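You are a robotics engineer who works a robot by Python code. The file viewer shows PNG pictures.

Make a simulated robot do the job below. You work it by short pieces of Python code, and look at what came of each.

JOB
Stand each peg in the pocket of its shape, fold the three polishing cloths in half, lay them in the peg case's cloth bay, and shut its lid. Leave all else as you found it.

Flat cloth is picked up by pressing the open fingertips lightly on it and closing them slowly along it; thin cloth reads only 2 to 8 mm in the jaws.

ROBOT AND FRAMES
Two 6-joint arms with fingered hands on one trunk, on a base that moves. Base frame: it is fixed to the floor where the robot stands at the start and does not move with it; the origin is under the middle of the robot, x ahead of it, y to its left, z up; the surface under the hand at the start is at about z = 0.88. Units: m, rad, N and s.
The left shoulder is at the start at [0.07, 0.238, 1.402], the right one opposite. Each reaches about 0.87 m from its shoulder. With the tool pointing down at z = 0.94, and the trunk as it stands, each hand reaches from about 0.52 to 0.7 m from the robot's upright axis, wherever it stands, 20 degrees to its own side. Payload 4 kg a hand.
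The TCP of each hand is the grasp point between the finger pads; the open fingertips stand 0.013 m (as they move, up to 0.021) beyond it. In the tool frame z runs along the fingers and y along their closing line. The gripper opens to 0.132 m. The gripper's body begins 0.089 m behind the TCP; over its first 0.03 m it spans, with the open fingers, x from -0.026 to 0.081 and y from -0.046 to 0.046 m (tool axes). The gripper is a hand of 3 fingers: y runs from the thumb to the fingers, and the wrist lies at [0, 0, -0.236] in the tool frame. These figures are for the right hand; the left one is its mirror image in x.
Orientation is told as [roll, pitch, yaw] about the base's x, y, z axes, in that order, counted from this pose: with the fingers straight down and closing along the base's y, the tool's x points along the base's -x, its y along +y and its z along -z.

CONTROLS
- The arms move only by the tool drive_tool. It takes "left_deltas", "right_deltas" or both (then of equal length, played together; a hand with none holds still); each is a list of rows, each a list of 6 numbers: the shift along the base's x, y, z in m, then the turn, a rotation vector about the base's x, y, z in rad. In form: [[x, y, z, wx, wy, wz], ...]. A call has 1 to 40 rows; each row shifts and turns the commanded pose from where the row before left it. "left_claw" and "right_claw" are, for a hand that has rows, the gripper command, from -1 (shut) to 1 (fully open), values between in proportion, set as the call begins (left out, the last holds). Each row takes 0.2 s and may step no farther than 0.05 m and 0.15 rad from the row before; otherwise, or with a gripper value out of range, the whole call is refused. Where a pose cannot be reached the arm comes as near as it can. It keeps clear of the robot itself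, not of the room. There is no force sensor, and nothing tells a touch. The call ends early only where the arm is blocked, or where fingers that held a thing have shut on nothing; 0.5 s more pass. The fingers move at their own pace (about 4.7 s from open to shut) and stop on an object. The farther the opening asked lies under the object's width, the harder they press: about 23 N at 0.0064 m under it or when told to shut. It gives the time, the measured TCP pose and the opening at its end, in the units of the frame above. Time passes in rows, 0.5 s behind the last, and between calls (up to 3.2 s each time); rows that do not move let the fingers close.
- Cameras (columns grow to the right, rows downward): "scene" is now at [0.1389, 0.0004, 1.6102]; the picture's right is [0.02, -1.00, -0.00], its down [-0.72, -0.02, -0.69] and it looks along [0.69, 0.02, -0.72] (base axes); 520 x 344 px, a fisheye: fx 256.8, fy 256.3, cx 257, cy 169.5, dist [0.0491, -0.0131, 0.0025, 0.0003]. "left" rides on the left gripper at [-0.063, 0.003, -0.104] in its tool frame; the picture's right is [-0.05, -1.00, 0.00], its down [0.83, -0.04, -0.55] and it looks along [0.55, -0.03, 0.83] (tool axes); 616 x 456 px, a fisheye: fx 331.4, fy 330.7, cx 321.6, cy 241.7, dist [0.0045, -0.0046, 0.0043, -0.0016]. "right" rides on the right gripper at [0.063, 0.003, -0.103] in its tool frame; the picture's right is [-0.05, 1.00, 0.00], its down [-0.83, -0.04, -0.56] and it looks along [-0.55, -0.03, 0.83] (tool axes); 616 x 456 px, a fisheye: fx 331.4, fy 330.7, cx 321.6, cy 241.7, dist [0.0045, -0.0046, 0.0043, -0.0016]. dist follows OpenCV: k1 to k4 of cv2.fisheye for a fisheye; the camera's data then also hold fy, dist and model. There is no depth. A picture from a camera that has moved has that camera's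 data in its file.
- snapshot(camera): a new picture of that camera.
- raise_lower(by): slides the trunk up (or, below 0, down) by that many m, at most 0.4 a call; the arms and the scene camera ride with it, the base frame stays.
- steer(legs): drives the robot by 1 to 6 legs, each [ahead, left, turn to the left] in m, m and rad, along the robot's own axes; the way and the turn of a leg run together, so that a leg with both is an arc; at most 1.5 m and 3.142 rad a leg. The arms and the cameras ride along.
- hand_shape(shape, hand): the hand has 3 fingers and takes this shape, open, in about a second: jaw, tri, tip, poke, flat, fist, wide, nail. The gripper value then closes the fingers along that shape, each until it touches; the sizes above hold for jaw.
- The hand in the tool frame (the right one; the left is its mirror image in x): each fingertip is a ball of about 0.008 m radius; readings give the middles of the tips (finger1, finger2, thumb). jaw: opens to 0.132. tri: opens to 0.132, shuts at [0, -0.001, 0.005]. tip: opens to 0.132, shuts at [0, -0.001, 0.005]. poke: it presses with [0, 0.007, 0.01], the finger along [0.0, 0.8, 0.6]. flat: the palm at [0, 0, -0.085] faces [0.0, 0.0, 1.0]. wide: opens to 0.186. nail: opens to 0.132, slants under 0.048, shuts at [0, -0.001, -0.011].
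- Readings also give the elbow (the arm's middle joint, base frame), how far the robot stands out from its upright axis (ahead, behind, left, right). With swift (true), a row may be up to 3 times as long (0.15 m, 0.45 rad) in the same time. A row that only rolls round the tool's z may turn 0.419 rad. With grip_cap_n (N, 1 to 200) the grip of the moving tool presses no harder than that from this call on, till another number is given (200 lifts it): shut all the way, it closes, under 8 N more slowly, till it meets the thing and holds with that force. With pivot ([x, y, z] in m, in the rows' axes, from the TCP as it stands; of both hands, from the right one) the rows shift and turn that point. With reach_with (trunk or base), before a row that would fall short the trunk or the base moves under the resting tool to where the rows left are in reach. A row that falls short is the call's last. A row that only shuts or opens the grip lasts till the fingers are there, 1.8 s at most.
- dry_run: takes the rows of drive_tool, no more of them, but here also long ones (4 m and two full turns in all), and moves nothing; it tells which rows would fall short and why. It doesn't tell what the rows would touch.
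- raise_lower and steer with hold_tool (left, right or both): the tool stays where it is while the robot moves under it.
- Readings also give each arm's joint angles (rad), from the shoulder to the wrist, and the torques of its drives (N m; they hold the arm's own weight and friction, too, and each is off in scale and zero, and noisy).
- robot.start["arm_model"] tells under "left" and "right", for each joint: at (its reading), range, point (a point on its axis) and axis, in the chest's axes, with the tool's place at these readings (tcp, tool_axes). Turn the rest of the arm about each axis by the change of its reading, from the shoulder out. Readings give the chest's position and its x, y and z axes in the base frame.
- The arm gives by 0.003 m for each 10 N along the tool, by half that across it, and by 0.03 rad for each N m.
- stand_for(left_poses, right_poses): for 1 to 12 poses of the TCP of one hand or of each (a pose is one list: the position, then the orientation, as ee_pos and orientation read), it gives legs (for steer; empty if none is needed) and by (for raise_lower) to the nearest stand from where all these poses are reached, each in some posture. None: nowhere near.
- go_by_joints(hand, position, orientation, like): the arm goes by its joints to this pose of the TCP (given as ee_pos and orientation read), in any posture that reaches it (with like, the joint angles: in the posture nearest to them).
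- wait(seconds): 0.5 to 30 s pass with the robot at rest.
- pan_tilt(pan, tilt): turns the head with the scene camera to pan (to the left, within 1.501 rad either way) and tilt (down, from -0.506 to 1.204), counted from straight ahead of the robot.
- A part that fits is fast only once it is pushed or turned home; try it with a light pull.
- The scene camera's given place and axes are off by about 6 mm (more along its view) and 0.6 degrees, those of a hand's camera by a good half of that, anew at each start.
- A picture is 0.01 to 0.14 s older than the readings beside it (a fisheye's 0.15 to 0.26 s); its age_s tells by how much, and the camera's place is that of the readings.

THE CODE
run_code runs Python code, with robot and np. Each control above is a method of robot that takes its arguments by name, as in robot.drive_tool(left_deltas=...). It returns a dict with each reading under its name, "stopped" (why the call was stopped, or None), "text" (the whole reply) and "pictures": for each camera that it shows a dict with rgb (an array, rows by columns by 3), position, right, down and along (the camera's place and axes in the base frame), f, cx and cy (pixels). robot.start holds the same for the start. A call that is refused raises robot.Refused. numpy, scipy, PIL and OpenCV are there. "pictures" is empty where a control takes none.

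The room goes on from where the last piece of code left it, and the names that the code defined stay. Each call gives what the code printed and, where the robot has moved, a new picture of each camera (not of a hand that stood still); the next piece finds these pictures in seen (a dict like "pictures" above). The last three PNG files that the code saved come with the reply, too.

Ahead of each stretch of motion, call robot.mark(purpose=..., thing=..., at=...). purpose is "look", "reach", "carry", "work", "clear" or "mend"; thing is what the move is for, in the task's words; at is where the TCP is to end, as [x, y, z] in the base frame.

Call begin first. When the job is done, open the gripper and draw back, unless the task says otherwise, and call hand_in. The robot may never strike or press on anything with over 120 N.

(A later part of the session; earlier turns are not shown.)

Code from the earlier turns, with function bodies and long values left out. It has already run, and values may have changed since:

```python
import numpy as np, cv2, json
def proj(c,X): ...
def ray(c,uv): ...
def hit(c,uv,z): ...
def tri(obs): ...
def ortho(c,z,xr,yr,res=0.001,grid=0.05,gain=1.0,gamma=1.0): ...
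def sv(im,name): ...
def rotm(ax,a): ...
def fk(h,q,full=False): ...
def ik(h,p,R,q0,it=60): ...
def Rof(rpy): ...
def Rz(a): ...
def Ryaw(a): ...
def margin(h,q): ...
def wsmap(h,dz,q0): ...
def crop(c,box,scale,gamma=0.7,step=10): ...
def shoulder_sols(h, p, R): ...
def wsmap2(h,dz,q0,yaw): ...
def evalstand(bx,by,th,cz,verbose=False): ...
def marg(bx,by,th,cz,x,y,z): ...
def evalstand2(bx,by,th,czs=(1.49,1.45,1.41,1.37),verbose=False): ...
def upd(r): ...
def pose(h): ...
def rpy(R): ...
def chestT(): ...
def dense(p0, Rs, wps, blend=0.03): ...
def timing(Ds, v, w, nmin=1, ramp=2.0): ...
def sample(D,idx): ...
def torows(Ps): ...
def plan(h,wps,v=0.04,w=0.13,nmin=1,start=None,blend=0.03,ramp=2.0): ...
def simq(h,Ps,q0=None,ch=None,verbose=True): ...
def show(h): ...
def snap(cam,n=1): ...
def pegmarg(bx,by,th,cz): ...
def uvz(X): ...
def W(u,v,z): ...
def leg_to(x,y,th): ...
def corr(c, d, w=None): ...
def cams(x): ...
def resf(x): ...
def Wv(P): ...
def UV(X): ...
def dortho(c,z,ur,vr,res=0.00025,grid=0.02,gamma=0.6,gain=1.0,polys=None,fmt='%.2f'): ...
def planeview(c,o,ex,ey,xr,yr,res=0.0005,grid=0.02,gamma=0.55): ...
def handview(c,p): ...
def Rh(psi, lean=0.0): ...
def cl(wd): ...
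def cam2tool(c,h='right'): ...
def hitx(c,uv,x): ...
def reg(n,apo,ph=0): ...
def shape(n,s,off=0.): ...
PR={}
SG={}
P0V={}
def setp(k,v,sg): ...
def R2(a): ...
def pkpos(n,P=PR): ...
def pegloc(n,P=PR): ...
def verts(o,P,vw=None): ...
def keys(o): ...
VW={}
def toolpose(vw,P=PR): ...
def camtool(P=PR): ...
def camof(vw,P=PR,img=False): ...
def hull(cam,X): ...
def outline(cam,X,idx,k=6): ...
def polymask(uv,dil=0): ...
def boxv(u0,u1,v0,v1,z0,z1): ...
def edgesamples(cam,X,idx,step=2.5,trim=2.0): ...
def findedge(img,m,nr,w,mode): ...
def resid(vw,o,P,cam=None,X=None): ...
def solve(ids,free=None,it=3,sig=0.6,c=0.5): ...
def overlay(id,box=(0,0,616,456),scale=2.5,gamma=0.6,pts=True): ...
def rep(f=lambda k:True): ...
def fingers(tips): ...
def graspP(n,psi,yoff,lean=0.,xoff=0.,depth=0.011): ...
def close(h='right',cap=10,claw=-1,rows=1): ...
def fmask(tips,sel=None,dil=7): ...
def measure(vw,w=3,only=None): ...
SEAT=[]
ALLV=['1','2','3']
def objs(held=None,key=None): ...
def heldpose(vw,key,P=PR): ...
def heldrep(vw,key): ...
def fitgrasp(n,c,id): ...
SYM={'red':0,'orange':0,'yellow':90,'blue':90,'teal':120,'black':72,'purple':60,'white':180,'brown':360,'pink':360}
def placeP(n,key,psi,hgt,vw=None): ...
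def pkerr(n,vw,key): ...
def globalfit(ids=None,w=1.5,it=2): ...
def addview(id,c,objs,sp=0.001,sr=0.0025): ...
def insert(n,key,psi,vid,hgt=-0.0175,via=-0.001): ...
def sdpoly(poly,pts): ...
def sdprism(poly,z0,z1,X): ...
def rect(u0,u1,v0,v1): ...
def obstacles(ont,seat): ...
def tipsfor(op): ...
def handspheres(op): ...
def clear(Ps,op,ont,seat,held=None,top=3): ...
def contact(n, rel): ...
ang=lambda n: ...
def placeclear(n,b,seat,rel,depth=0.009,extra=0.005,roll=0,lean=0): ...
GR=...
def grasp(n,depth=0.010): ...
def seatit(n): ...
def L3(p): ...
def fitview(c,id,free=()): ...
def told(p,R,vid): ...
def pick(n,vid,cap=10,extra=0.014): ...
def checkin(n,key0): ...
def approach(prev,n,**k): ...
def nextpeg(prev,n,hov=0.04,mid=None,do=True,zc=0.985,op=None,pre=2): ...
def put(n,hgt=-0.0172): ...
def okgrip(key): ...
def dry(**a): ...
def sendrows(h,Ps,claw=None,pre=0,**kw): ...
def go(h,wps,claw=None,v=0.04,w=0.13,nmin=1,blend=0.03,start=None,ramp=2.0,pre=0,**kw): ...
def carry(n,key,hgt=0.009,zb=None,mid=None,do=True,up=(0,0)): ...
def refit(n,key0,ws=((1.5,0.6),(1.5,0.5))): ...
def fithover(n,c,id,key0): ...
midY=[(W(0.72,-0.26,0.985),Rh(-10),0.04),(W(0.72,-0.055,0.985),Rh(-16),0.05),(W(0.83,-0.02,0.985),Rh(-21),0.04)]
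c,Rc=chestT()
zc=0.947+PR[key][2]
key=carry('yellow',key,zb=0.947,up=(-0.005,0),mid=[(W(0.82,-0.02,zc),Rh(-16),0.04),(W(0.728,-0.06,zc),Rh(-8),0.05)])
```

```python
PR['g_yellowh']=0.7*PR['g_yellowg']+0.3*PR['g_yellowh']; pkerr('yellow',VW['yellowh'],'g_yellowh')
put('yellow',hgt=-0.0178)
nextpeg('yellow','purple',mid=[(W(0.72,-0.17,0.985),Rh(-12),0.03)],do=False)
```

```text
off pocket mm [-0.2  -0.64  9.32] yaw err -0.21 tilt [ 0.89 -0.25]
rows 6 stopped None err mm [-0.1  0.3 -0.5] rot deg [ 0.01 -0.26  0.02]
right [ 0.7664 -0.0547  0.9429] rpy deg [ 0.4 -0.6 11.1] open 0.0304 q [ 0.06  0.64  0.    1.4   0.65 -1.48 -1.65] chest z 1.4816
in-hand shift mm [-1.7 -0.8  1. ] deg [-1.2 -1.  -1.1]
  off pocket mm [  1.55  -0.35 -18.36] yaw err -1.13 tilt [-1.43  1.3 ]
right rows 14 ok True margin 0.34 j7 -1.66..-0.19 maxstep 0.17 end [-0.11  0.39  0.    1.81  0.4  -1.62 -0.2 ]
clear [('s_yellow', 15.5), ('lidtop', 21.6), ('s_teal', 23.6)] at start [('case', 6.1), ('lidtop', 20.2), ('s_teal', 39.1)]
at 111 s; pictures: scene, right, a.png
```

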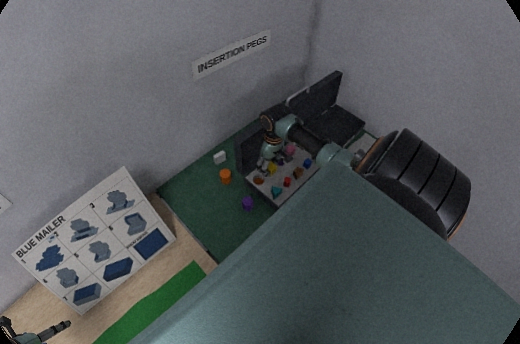

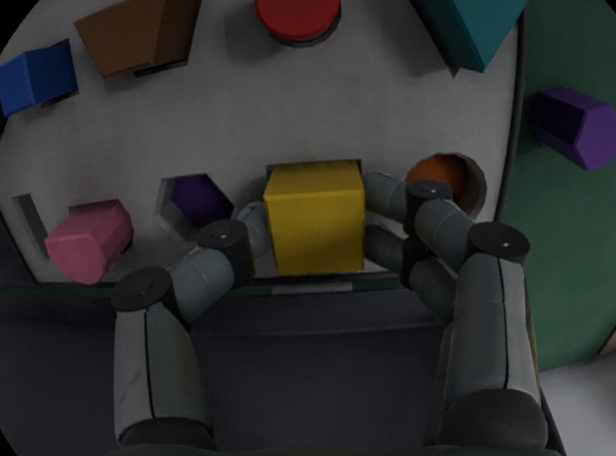

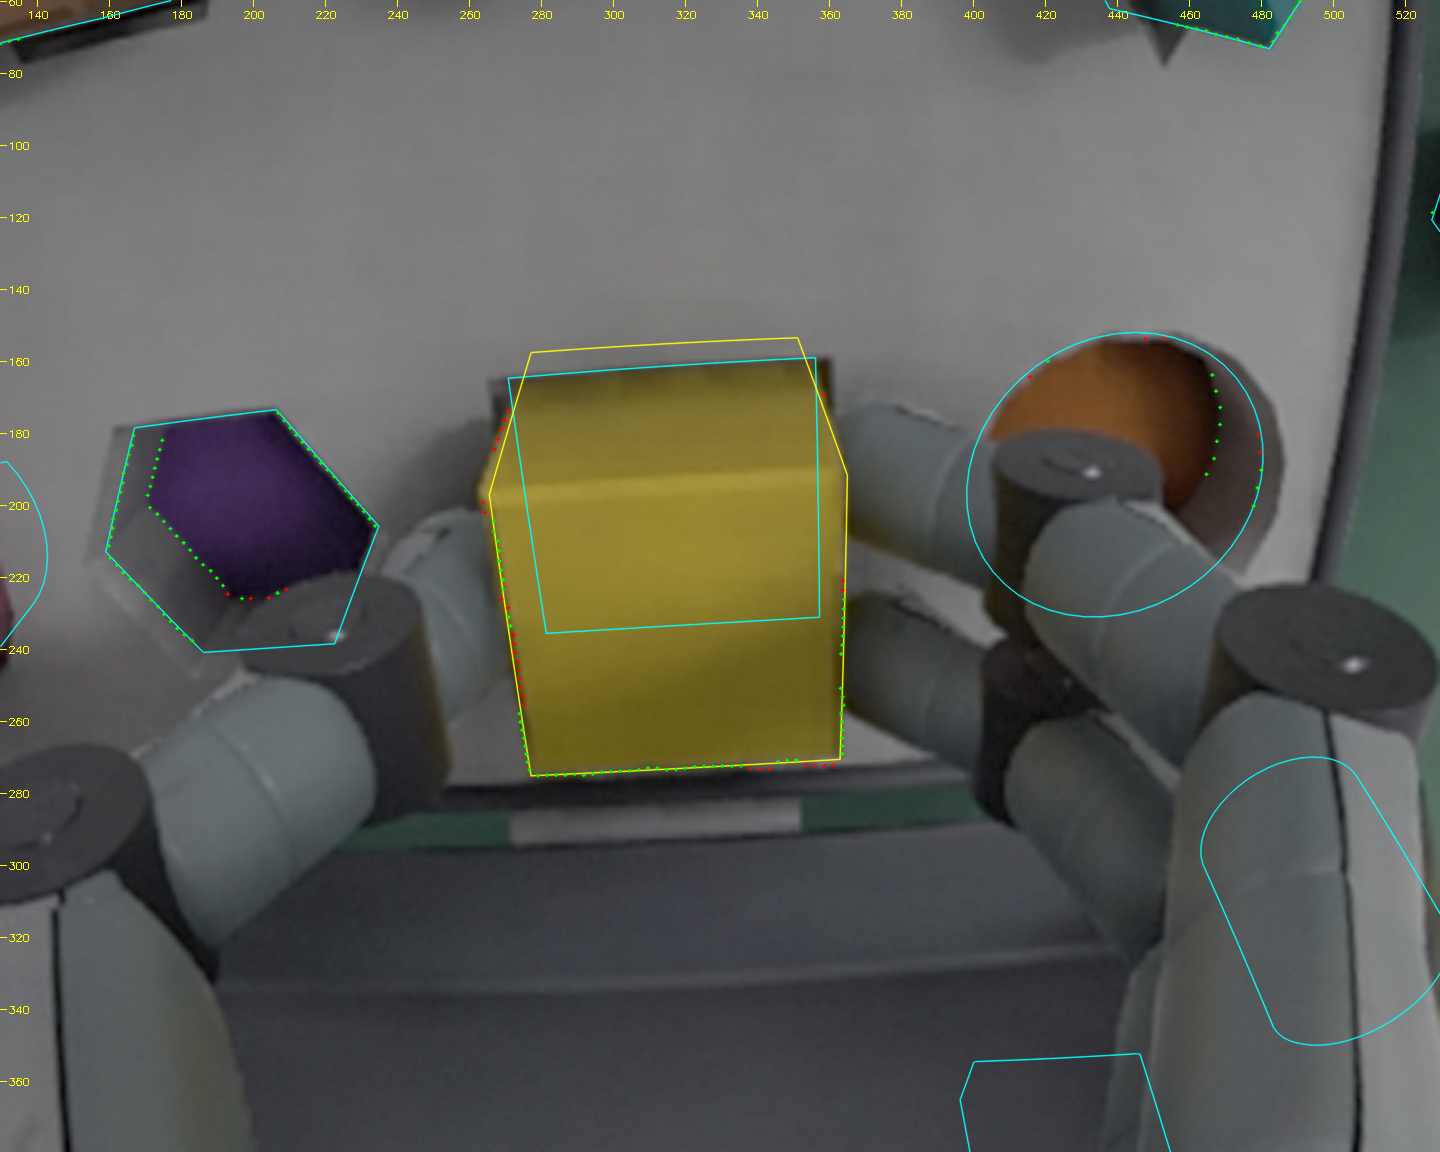

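```python
GR['purple']['roll']=-5; GR['orange']['roll']=-5
approach('yellow','purple',mid=[(W(0.72,-0.17,0.985),Rh(-12),0.03)]); sv(overlay('purplea',scale=2),'c.png')
assert np.abs(PR['vw_purplea'][:3]).max()<0.004
key=pick('purple','purplea'); okgrip(key)
zc=0.9595+PR[key][2]; Rp=placeP('purple',key,-90,0)[1]
midP=[(W(0.722,-0.20,zc),Rp,0.04)]
carry('purple',key,mid=midP,do=False)
```

```text
right rows 14 ok True margin 0.36 j7 -1.66..-0.18 maxstep 0.17 end [-0.12  0.4   0.    1.82  0.41 -1.6  -0.2 ]
clear [('s_yellow', 15.5), ('lidtop', 21.6), ('s_teal', 23.3)] at start [('case', 6.1), ('lidtop', 20.2), ('s_teal', 39.1)]
rows 16 stopped None err mm [-0.4 -0.2 -0.7] rot deg [0.04 0.17 0.17]
right [0.7057 0.0775 0.9566] rpy deg [  4.9   0.1 -60.5] open 0.0472 q [-0.13  0.4   0.    1.83  0.42 -1.6  -0.2 ] chest z 1.4816
purplea (267, 0.169) view corr [-0.68 -0.14  2.13  0.42 -1.91  2.54]
seat yellow [-0.21 -0.2   5.95  0.14] [0.25 0.71 9.02 0.41]
vw [-0.7 -0.1  2.1  0.4 -1.9  2.5]
rows 4 stopped None err mm [ 0.4 -0.2  0.3] rot deg [ 0.13  0.17 -0.2 ]
right [0.7072 0.0776 0.9155] rpy deg [  4.8   0.2 -61. ] open 0.0472 q [-0.12  0.35  0.    1.7   0.37 -1.49 -0.25] chest z 1.4816
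stopped None t 117.9
right [0.707  0.0773 0.9154] rpy deg [  4.8   0.2 -61. ] open 0.0277 q [-0.12  0.35  0.    1.7   0.37 -1.49 -0.25] chest z 1.4815
[[0.0117, 0.022, 0.0039], [-0.0121, 0.0211, 0.0054], [-0.0003, -0.0229, 0.0044]]
before [ 0.85 -4.54 38.26] [-4.89 -0.18 90.36]
(252, 0.147) 117 view corr [-0.05 -0.26 -0.18 -0.14 -1.61 -0.13]
g_purpleg in tool [ 0.28 -2.47 39.78] [-4.25  1.39 91.31] sd [0.09 0.09 0.24] [0.16 0.32 0.37]
  bottom uvz [709.   -63.57 875.38] axis tilt deg (u,v) [-0.13 -1.69] yaw 18.93
right rows 11 ok True margin 0.34 j7 -0.25..0.10 maxstep 0.11 end [ 0.04  0.79  0.    1.37  0.78 -1.39 -0.1 ]
clear [('case', 5.8), ('lidtop', 9.8), ('s_yellow', 11.6), ('s_pink', 19.2)]
at 118 s; pictures: scene, right, c.png, a.png
```

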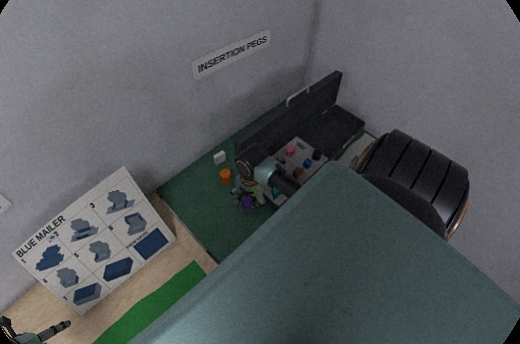

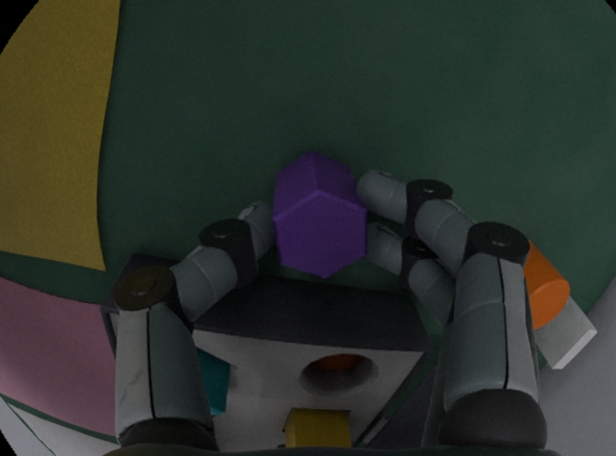

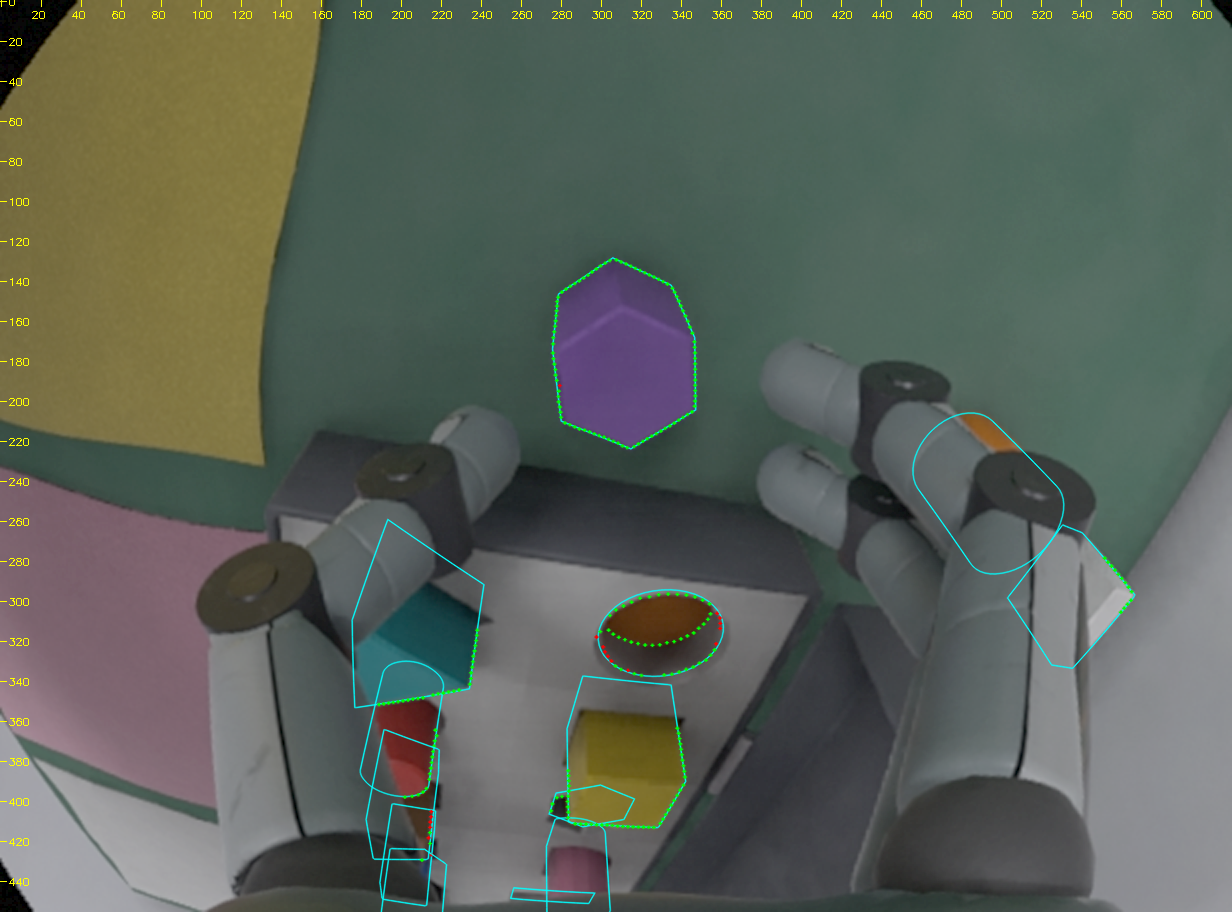

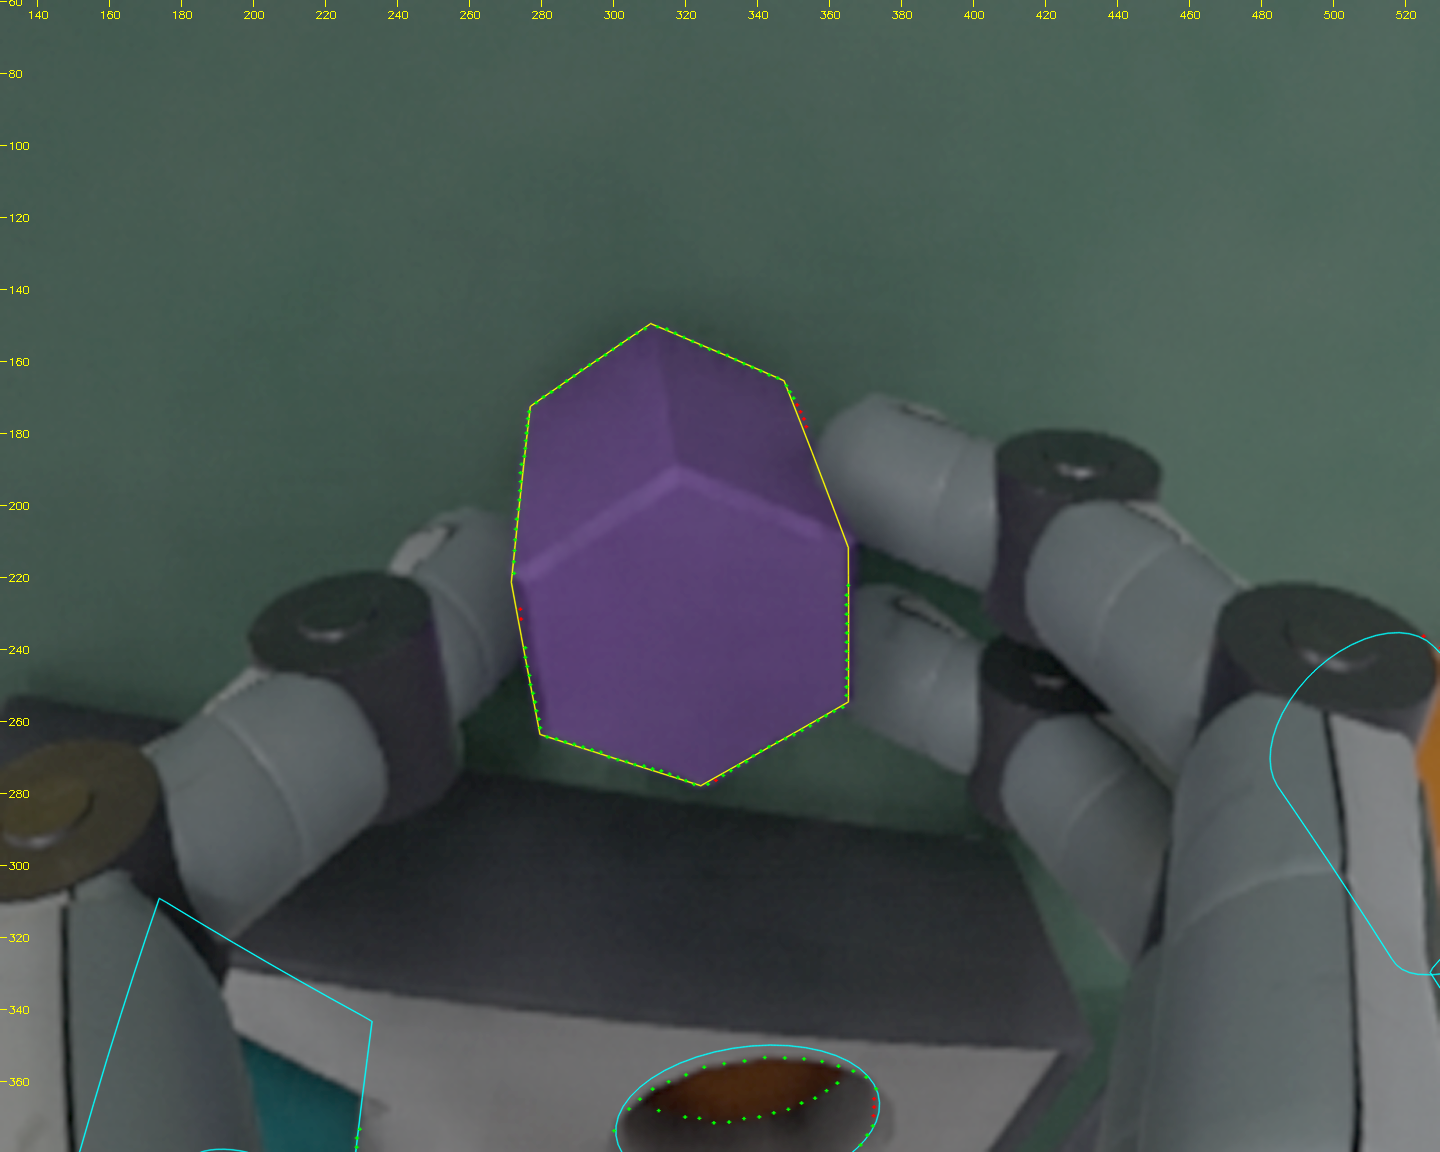

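```python
def pinz(n,z):
    key='g_'+n+'g'; vw=VW[n+'g']; P0V[key][2]=z; SG[key][2]=0.00008; PR[key][2]=z
    for w,cc in((3,1),(2,0.5),(2,0.4)):
        measure(vw,w,lambda o:o[0]=='held'); solve([n+'g'],lambda k:k==key,c=cc)
    heldrep(vw,key)
pinz('purple',0.0383); sv(overlay('purpleg',(230,110,420,300),5),'b.png')
def fithover(n,c,id,key0):
    key='g_'+id; setp(key,PR[key0],[.002,.002,.0001,.04,.04,0.08 if SYM[n] else 1e-4]); addview(id,c,objs(n,key)); vw=VW[id]
    for w,cc in((3,1.5),(2,0.6),(2,0.5)):
        measure(vw,w,lambda o:o[0]=='held'); r1=solve([id],lambda k:k==key,c=cc)
    for w,cc in((5,2),(3,1),(1.5,0.5),(1.5,0.5)):
        measure(vw,w,lambda o:o[0]!='held'); r=solve([id],lambda k:k in('vw_'+id,key),c=cc)
    if id not in ALLV: ALLV.append(id)
    print(r1,r,'view corr',np.round(PR['vw_'+id]*1000,2)); heldrep(vw,key); pkerr(n,vw,key); return key
key=carry('purple','g_purpleg',mid=midP)
```

```text
g_purpleg in tool [ 0.59 -2.41 38.31] [-4.7  -0.18 91.1 ] sd [0.08 0.09 0.08] [0.16 0.2  0.34]
  bottom uvz [708.84 -63.3  876.85] axis tilt deg (u,v) [-0.18 -0.05] yaw 18.66
right rows 11 ok True margin 0.34 j7 -0.25..0.10 maxstep 0.12 end [ 0.03  0.8   0.    1.35  0.82 -1.37 -0.13]
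clear [('case', 5.8), ('lidtop', 11.0), ('s_yellow', 12.0), ('s_pink', 19.2)]
rows 11 stopped None err mm [-0.1  0.2 -0.8] rot deg [-0.31 -0.23  0.14]
right [ 0.7781 -0.112   0.9668] rpy deg [  4.9  -0.2 -79.1] open 0.0284 q [ 0.01  0.81  0.    1.38  0.83 -1.36 -0.11] chest z 1.4815
(119, 0.156) (487, 0.277) view corr [-0.32 -0.1   0.01  3.96 -4.45 -3.31]
g_purpleh in tool [ 0.91 -2.21 38.27] [-4.83  0.52 91.7 ] sd [0.08 0.09 0.09] [0.14 0.21 0.32]
  bottom uvz [ 741.53 -262.75  928.5 ] axis tilt deg (u,v) [-0.34 -0.52] yaw 1.01
  off pocket mm [0.08 0.36 8.23] yaw err 0.59 tilt [-0.34 -0.52]
at 121 s; pictures: scene, right, b.png, a.png
```

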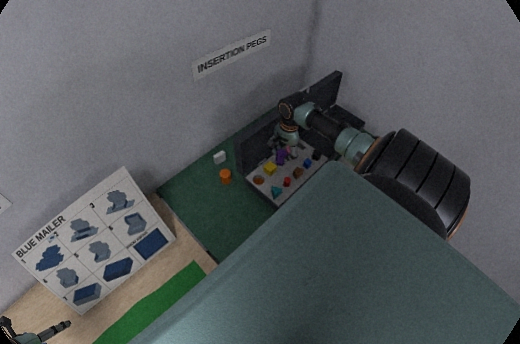

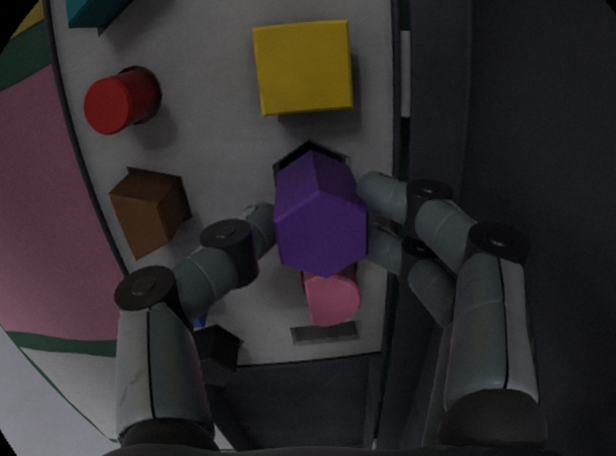

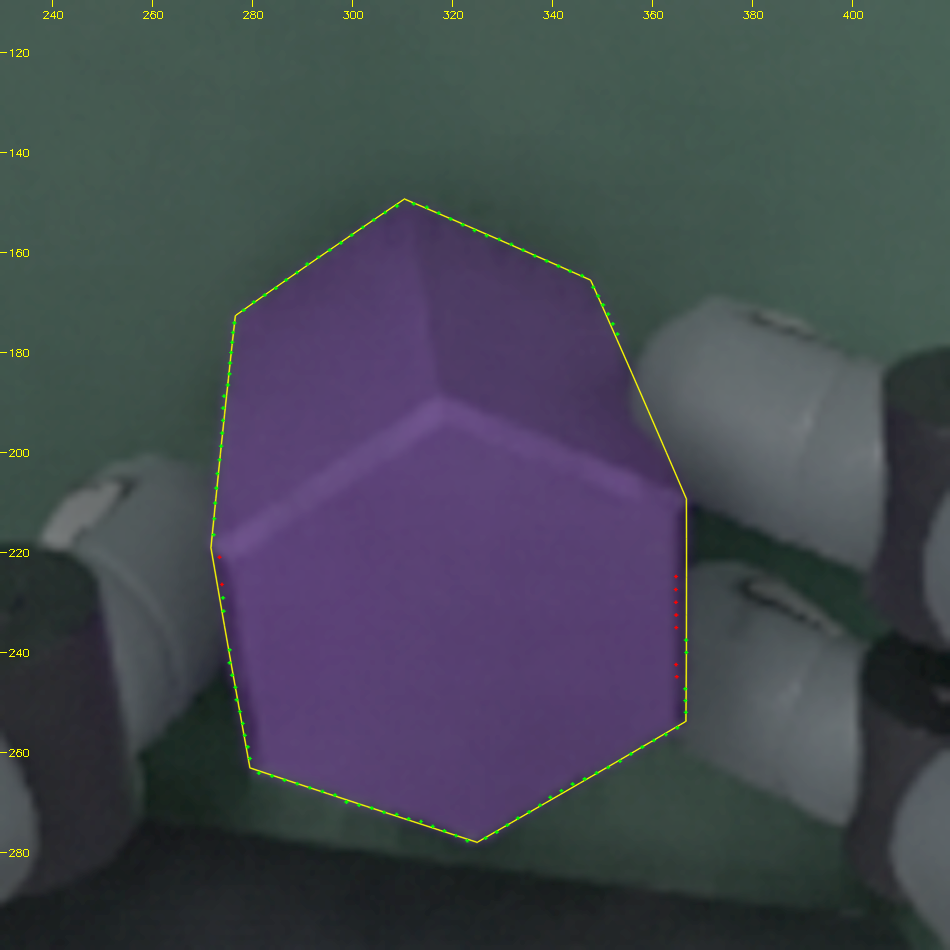

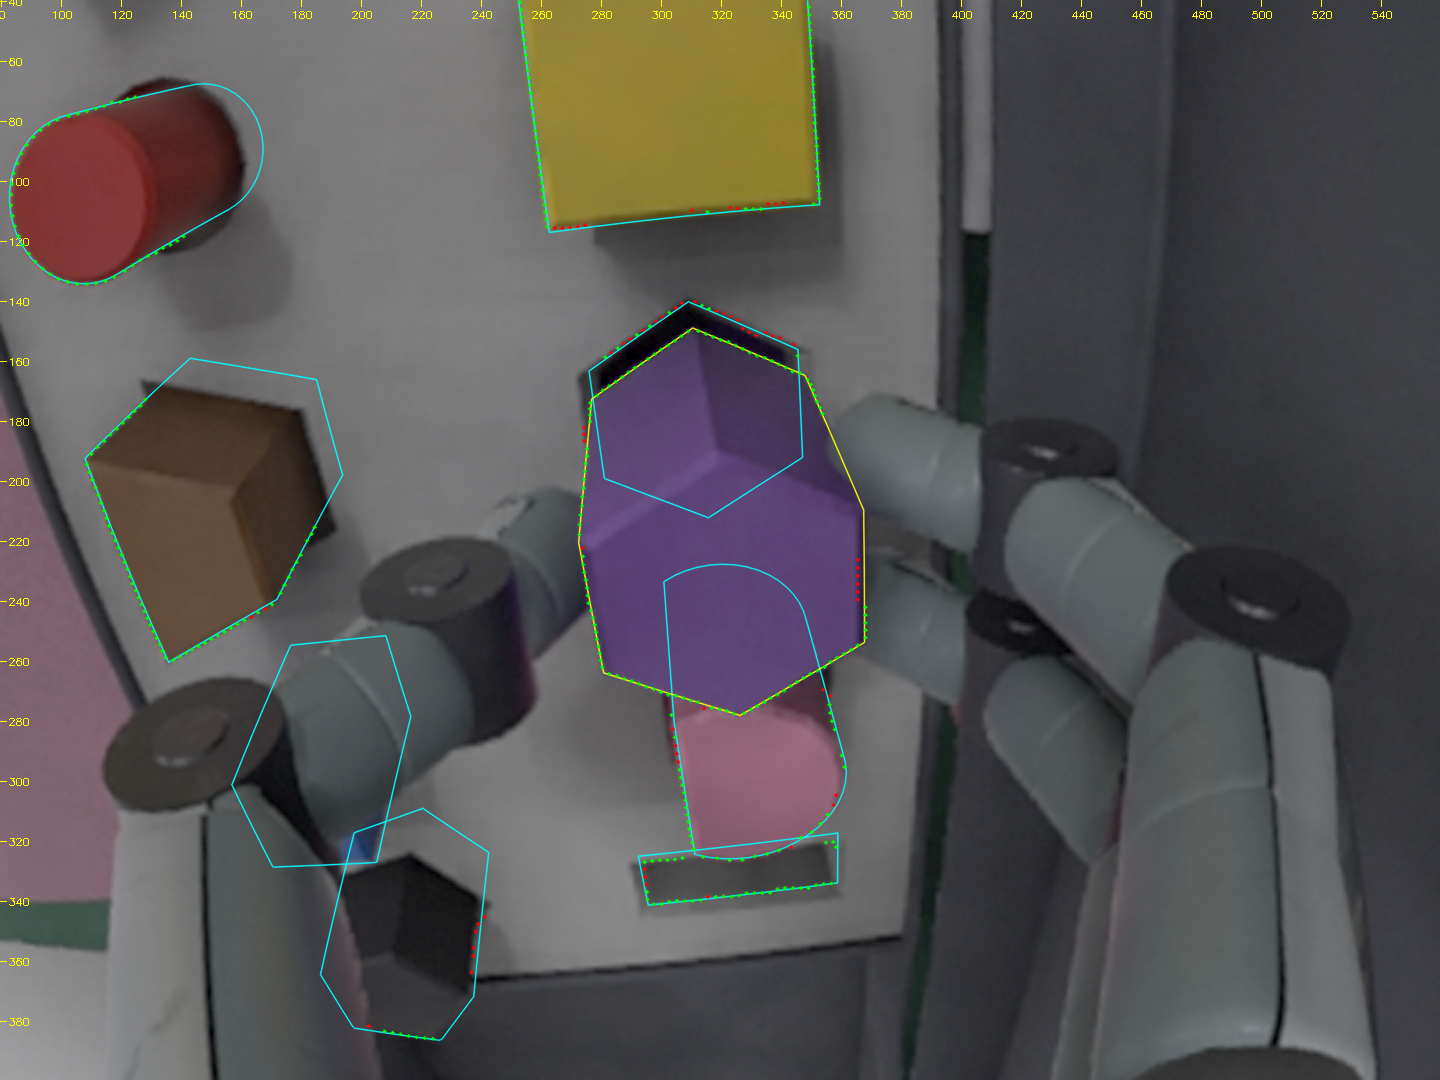

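```python
globalfit(it=1); pkerr('purple',VW['purpleh'],'g_purpleh')
put('purple',hgt=-0.0178)
def armclear(h,Ps,q0=None,ch=None,O=None):
    qs,oks=simq(h,Ps,q0,ch,verbose=False); c,Rc=ch or chestT(); O=O or obstacles([],[]); best={}
    for q in qs:
        pts=fk(h,q,True)[2]@Rc.T+c; t=np.linspace(0,1,14)[:,None]
        X=UV(np.vstack([pts[2]*(1-t)+pts[4]*t,pts[1]*(1-t)+pts[2]*t])); r=np.r_[np.linspace(0.058,0.042,14),np.full(14,0.06)]
        for k,(pl,z0,z1) in O.items(): best[k]=min(best.get(k,9),(sdprism(pl,z0,z1,X)-r).min())
    return all(oks),np.round(qs[-1],2),[(k,round(float(v)*1000,1)) for k,v in sorted(best.items(),key=lambda kv:kv[1])[:2]]
qq=np.array([0.5,0.2,0,1.0,0.2,-1.5,0])
for G in (dict(psi=-110,place=-90,roll=-5,lean=4),dict(psi=-120,place=-90,roll=-5,lean=6),dict(psi=-135,place=-90,roll=-5,lean=5)):
    GR['orange']=G; pg,Rg,op=grasp('orange'); Ps=[(pg+[0,0,dz],Rg) for dz in (0.07,0.04,0.02,0)]
    print(G,clear(Ps,op+0.016,['white'],SEAT),armclear('right',Ps,qq))
c,Rc=chestT()
for G in (dict(rel=0,place=0,roll=-6),dict(rel=0,place=0,roll=-8,lean=8),dict(rel=0,place=0,roll=-4,lean=10)):
  for dz in (0,-0.04,-0.08):
    GR['white']=G; pg,Rg,op=grasp('white'); Ps=[(pg+[0,0,z],Rg) for z in (0.04,0.02,0)]
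    print(G,dz,clear(Ps,op+0.016,[],SEAT,top=2),armclear('right',Ps,qq,(c+[0,0,dz],Rc)))
```

```text
global (11951, 0.135)
cam [ 1.31  0.48 -2.12 -0.92  1.39  0.97] [0.27 0.25 0.25 0.81 1.08 1.07]
intr [   0.58 -113.38  414.45] [  0.4  229.83 203.67]
zt [876.48] [0.26]
board [ 701.34 -263.36    7.31  919.97] [0.37 0.36 1.41 0.27]
grid [56.93 40.01] [0.09 0.1 ]
pk [ 0.84  1.41  3.28 18.09] [0.02 0.09 0.08 0.1 ]
  off pocket mm [0.08 0.41 8.53] yaw err 0.51 tilt [-0.17 -0.32]
rows 6 stopped None err mm [-0.3  0.2  0.6] rot deg [ 0.31 -0.17  0.05]
right [ 0.7779 -0.112   0.9411] rpy deg [  4.9  -0.2 -79.6] open 0.0284 q [ 0.04  0.76  0.    1.3   0.78 -1.32 -0.15] chest z 1.4816
in-hand shift mm [-1.4  0.2  2.2] deg [0.9 0.7 0.2]
  off pocket mm [  0.29  -0.73 -18.71] yaw err 0.23 tilt [-1.03 -0.93]
{'psi': -110, 'place': -90, 'roll': -5, 'lean': 4} [('lidtop', 18.3), ('lidside', 18.3), ('lidback', 18.3)] (True, array([ 0.37,  0.2 ,  0.  ,  1.13,  0.1 , -1.45,  0.29]), [('lidtop', 41.7), ('lidback', 41.7)])
{'psi': -120, 'place': -90, 'roll': -5, 'lean': 6} [('lidtop', 22.9), ('lidside', 22.9), ('lidback', 22.9)] (True, array([ 0.4 ,  0.18,  0.  ,  1.09,  0.03, -1.47,  0.47]), [('lidtop', 48.5), ('lidback', 48.5)])
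{'psi': -135, 'place': -90, 'roll': -5, 'lean': 5} [('lidtop', 18.3), ('lidside', 18.3), ('lidback', 18.3)] (True, array([ 0.42,  0.18,  0.  ,  1.06,  0.04, -1.48,  0.72]), [('lidtop', 47.6), ('lidside', 47.6)])
{'rel': 0, 'place': 0, 'roll': -6} 0 [('wall', 19.9), ('lidside', 32.9)] (False, array([ 0.91,  0.25,  0.  ,  0.19,  0.19, -1.02, -0.17]), [('lidtop', 46.2), ('lidside', 46.2)])
{'rel': 0, 'place': 0, 'roll': -6} -0.04 [('wall', 19.9), ('lidside', 32.9)] (True, array([ 0.71,  0.28,  0.  ,  0.68,  0.22, -1.31, -0.1 ]), [('lidtop', 32.2), ('lidside', 32.2)])
{'rel': 0, 'place': 0, 'roll': -6} -0.08 [('wall', 19.9), ('lidside', 32.9)] (True, array([ 0.68,  0.3 ,  0.  ,  0.87,  0.24, -1.46, -0.07]), [('lidtop', 21.6), ('lidside', 21.6)])
{'rel': 0, 'place': 0, 'roll': -8, 'lean': 8} 0 [('wall', 21.1), ('lidback', 32.6)] (True, array([ 0.73,  0.21,  0.  ,  0.53,  0.02, -1.13, -0.03]), [('lidtop', 43.8), ('lidside', 43.8)])
{'rel': 0, 'place': 0, 'roll': -8, 'lean': 8} -0.04 [('wall', 21.1), ('lidback', 32.6)] (True, array([ 0.65,  0.23,  0.  ,  0.79,  0.04, -1.32, -0.02]), [('lidtop', 35.2), ('lidback', 35.2)])
{'rel': 0, 'place': 0, 'roll': -8, 'lean': 8} -0.08 [('wall', 21.1), ('lidback', 32.6)] (True, array([ 0.63,  0.24,  0.  ,  0.96,  0.06, -1.46, -0.02]), [('lidtop', 27.9), ('lidside', 27.9)])
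{'rel': 0, 'place': 0, 'roll': -4, 'lean': 10} 0 [('wall', 17.0), ('lidside', 36.5)] (False, array([ 0.96,  0.19,  0.  ,  0.1 , -0.08, -1.  ,  0.  ]), [('wall', 41.0), ('lidtop', 61.4)])
{'rel': 0, 'place': 0, 'roll': -4, 'lean': 10} -0.04 [('wall', 17.0), ('lidside', 36.5)] (True, array([ 0.75,  0.2 ,  0.  ,  0.63, -0.03, -1.32, -0.01]), [('wall', 41.0), ('lidtop', 46.8)])
{'rel': 0, 'place': 0, 'roll': -4, 'lean': 10} -0.08 [('wall', 17.0), ('lidside', 36.5)] (True, array([ 0.71,  0.22,  0.  ,  0.84, -0.01, -1.48, -0.02]), [('lidtop', 36.5), ('lidback', 36.5)])
at 123 s; pictures: scene, right, a.png
```

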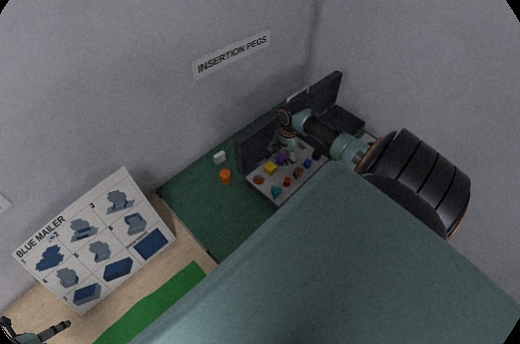

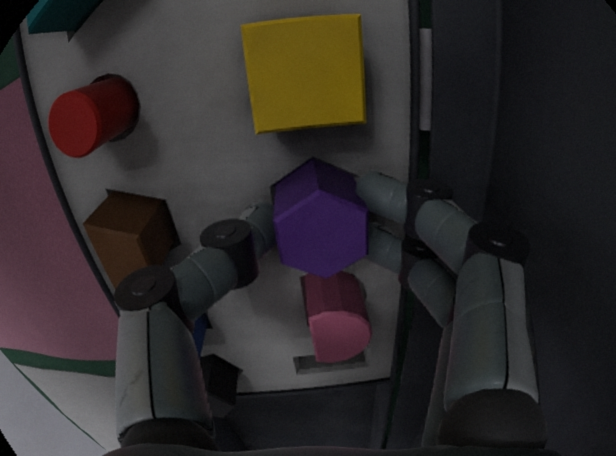

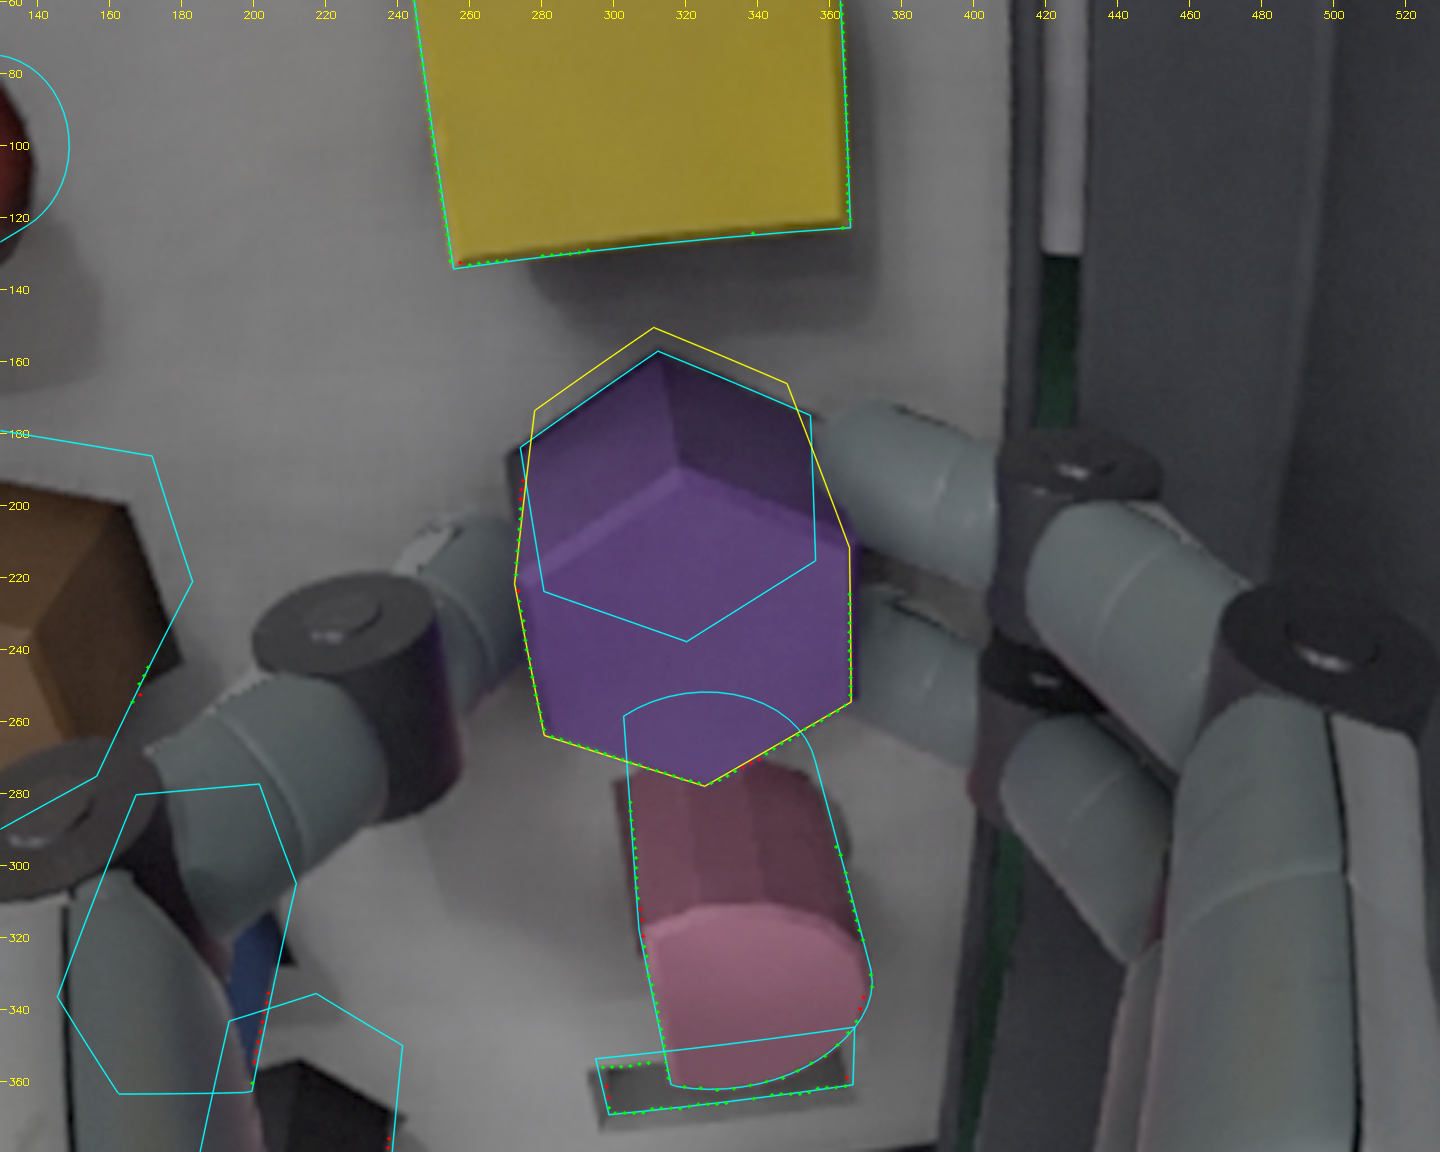

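```python
GR['orange']=dict(psi=-110,place=-90,roll=-5,lean=4); GR['white']=dict(rel=0,place=0,roll=-8,lean=8)
Ro=grasp('orange')[1]; Rs=pose('right')[1]
midO=[(W(0.715,-0.21,0.985),Rs,0.03),(W(0.715,-0.07,0.985),Rh(-100,2)@rotm([1,0,0],np.radians(-5)),0.04),(W(0.79,-0.06,0.98),Ro,0.03)]
nextpeg('purple','orange',mid=midO,do=False)
approach('purple','orange',mid=midO)
```

```text
right rows 13 ok True margin 0.28 j7 -0.16..0.35 maxstep 0.15 end [ 0.35  0.22  0.    1.28  0.12 -1.58  0.3 ]
clear [('lidtop', 12.0), ('s_purple', 14.8), ('lidside', 18.3)] at start [('case', 2.4), ('s_brown', 16.1), ('lidtop', 19.8)]
right rows 13 ok True margin 0.28 j7 -0.16..0.35 maxstep 0.15 end [ 0.35  0.22  0.    1.28  0.12 -1.58  0.3 ]
clear [('lidtop', 12.0), ('s_purple', 14.8), ('lidside', 18.3)] at start [('case', 2.4), ('s_brown', 16.1), ('lidtop', 19.8)]
rows 15 stopped None err mm [-0.1  0.7  1.1] rot deg [-0.12  0.03 -0.01]
right [0.8422 0.0869 0.9581] rpy deg [  5.   -4.1 -98.6] open 0.0512 q [ 0.34  0.22  0.    1.3   0.12 -1.59  0.3 ] chest z 1.4816
orangea (182, 0.111) view corr [ 0.18 -0.49  1.62  0.24  1.4   0.48]
seat yellow [-0.03  0.01 -0.18  0.54] [ 0.53  0.64 39.33  0.68]
at 127 s; pictures: scene, right, a.png
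```

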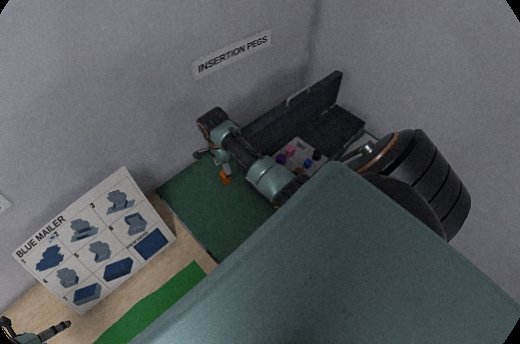

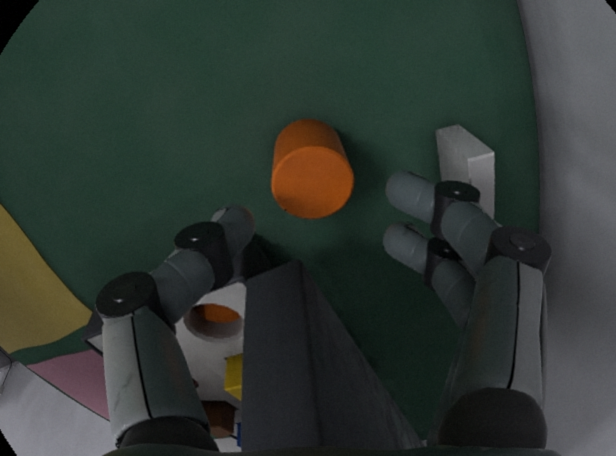

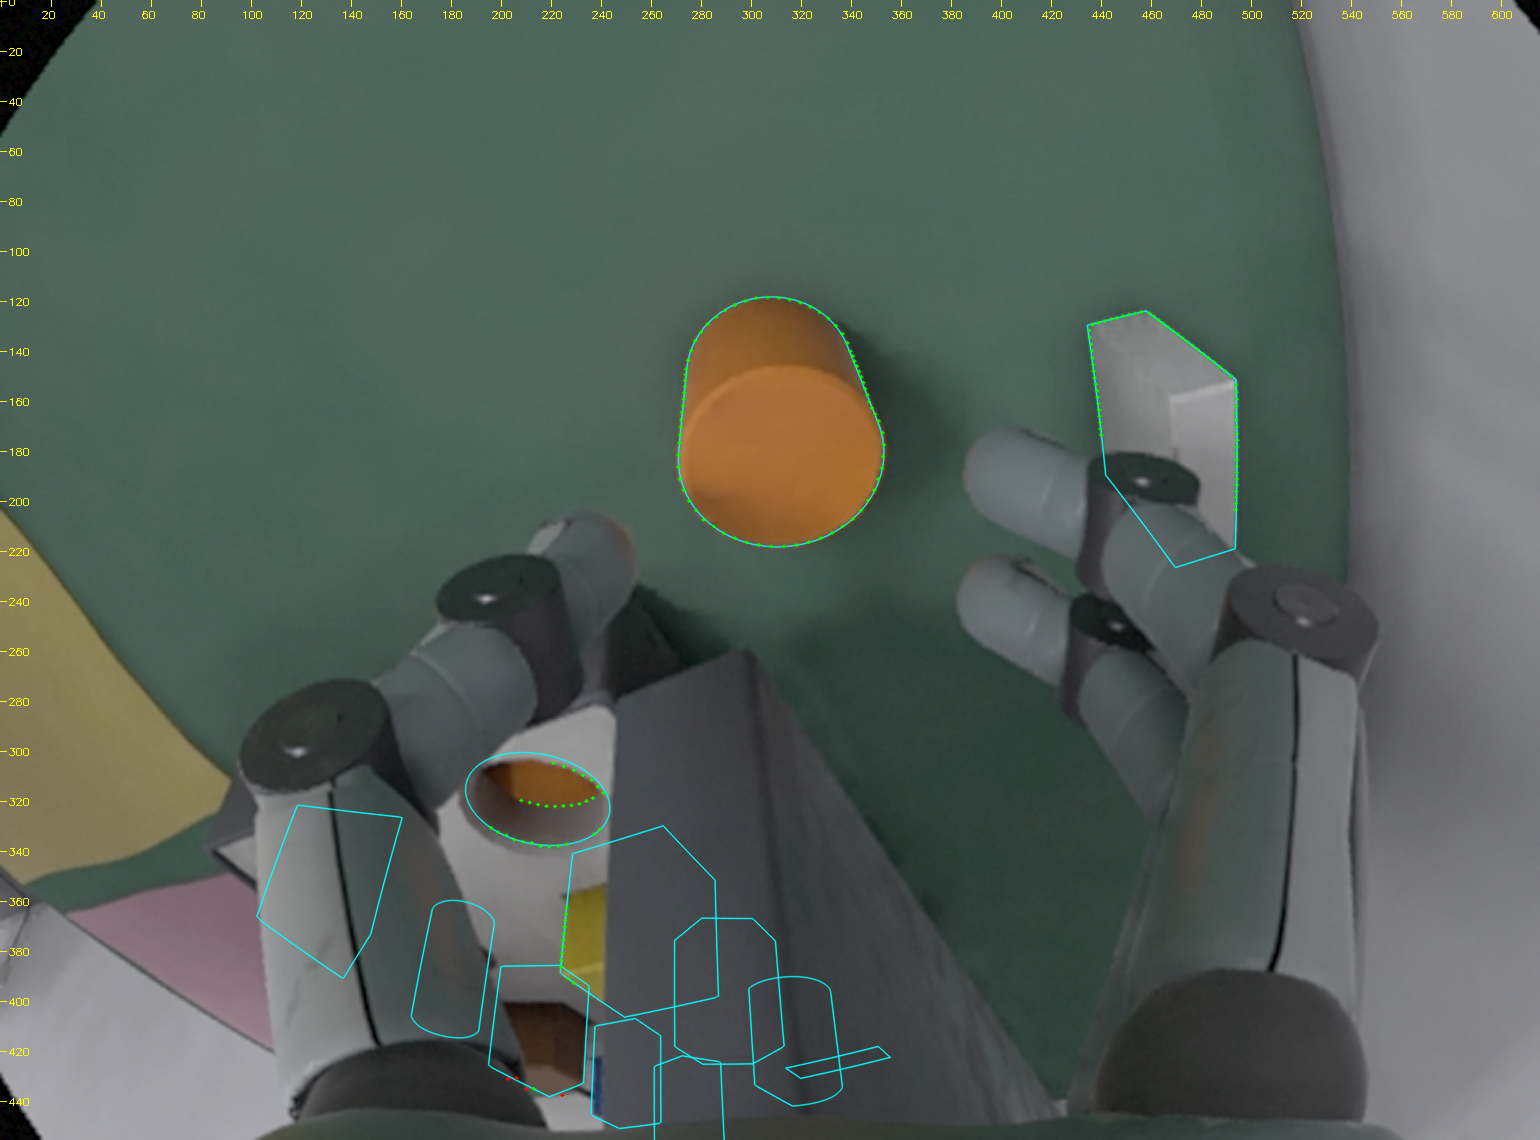

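```python
cm=camof(VW['orangea']); print(UV(hit(cm,[[298,259],[246,279]],0.922)))
d=UV(hit(cm,[298,259],0.922)); assert d[1]<-0.114
key=pick('orange','orangea'); okgrip(key)
vw=VW['orangeg']; p,R=toolpose(vw); pp=PR['pos_orange']; zz=(R.T@(W(pp[0],pp[1],PR['zt'][0])-p))[2]
pinz('orange',zz); sv(overlay('orangeg',(130,60,530,380),3.6),'a.png')
zc=0.945+PR[key][2]; Rp=placeP('orange',key,-90,0)[1]
midO2=[(W(0.79,-0.06,zc),Ro,0.03),(W(0.72,-0.068,zc),Rp,0.03),(W(0.726,-0.135,zc),Rp,0.012)]
carry('orange',key,mid=midO2,zb=0.945,up=(0,0.008),do=False)
```

```text
[[ 0.81760094 -0.12076939  0.922     ]
 [ 0.78433224 -0.12099752  0.922     ]]
vw [ 0.2 -0.5  1.6  0.2  1.4  0.5]
rows 4 stopped None err mm [-0.4  0.3  0.8] rot deg [-0.11  0.11  0.02]
right [0.8417 0.0869 0.9161] rpy deg [  5.   -4.1 -98.6] open 0.0512 q [ 0.35  0.2   0.    1.16  0.1  -1.45  0.29] chest z 1.4816
stopped None t 129.4
right [0.8421 0.0868 0.915 ] rpy deg [  5.   -4.1 -98.6] open 0.0317 q [ 0.35  0.2   0.    1.15  0.1  -1.45  0.29] chest z 1.4815
[[0.0124, 0.0229, 0.005], [-0.0116, 0.0238, 0.0046], [-0.0001, -0.0246, 0.0048]]
before [ 1.8  -2.61 38.57] [ -5.04   4.13 106.59]
(185, 0.147) 71 view corr [-0.2   0.06  0.15 -0.26 -0.86 -1.05]
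g_orangeg in tool [ 1.63 -1.92 38.36] [ -4.99   3.43 106.59] sd [0.12 0.09 0.24] [0.16 0.46 0.01]
  bottom uvz [843.44 -82.85 876.76] axis tilt deg (u,v) [0.21 0.68] yaw -3.33
g_orangeg in tool [ 1.6  -1.95 38.55] [ -4.99   3.7  106.59] sd [0.12 0.09 0.08] [0.17 0.36 0.01]
  bottom uvz [843.41 -82.89 876.57] axis tilt deg (u,v) [0.11 0.43] yaw -3.32
right rows 11 ok True margin 0.28 j7 0.07..0.34 maxstep 0.15 end [-0.03  0.56  0.    1.67  0.49 -1.55  0.07]
clear [('lidside', 2.5), ('case', 5.5), ('lidtop', 13.3), ('lidback', 19.2)]
at 129 s; pictures: scene, right, a.png
```

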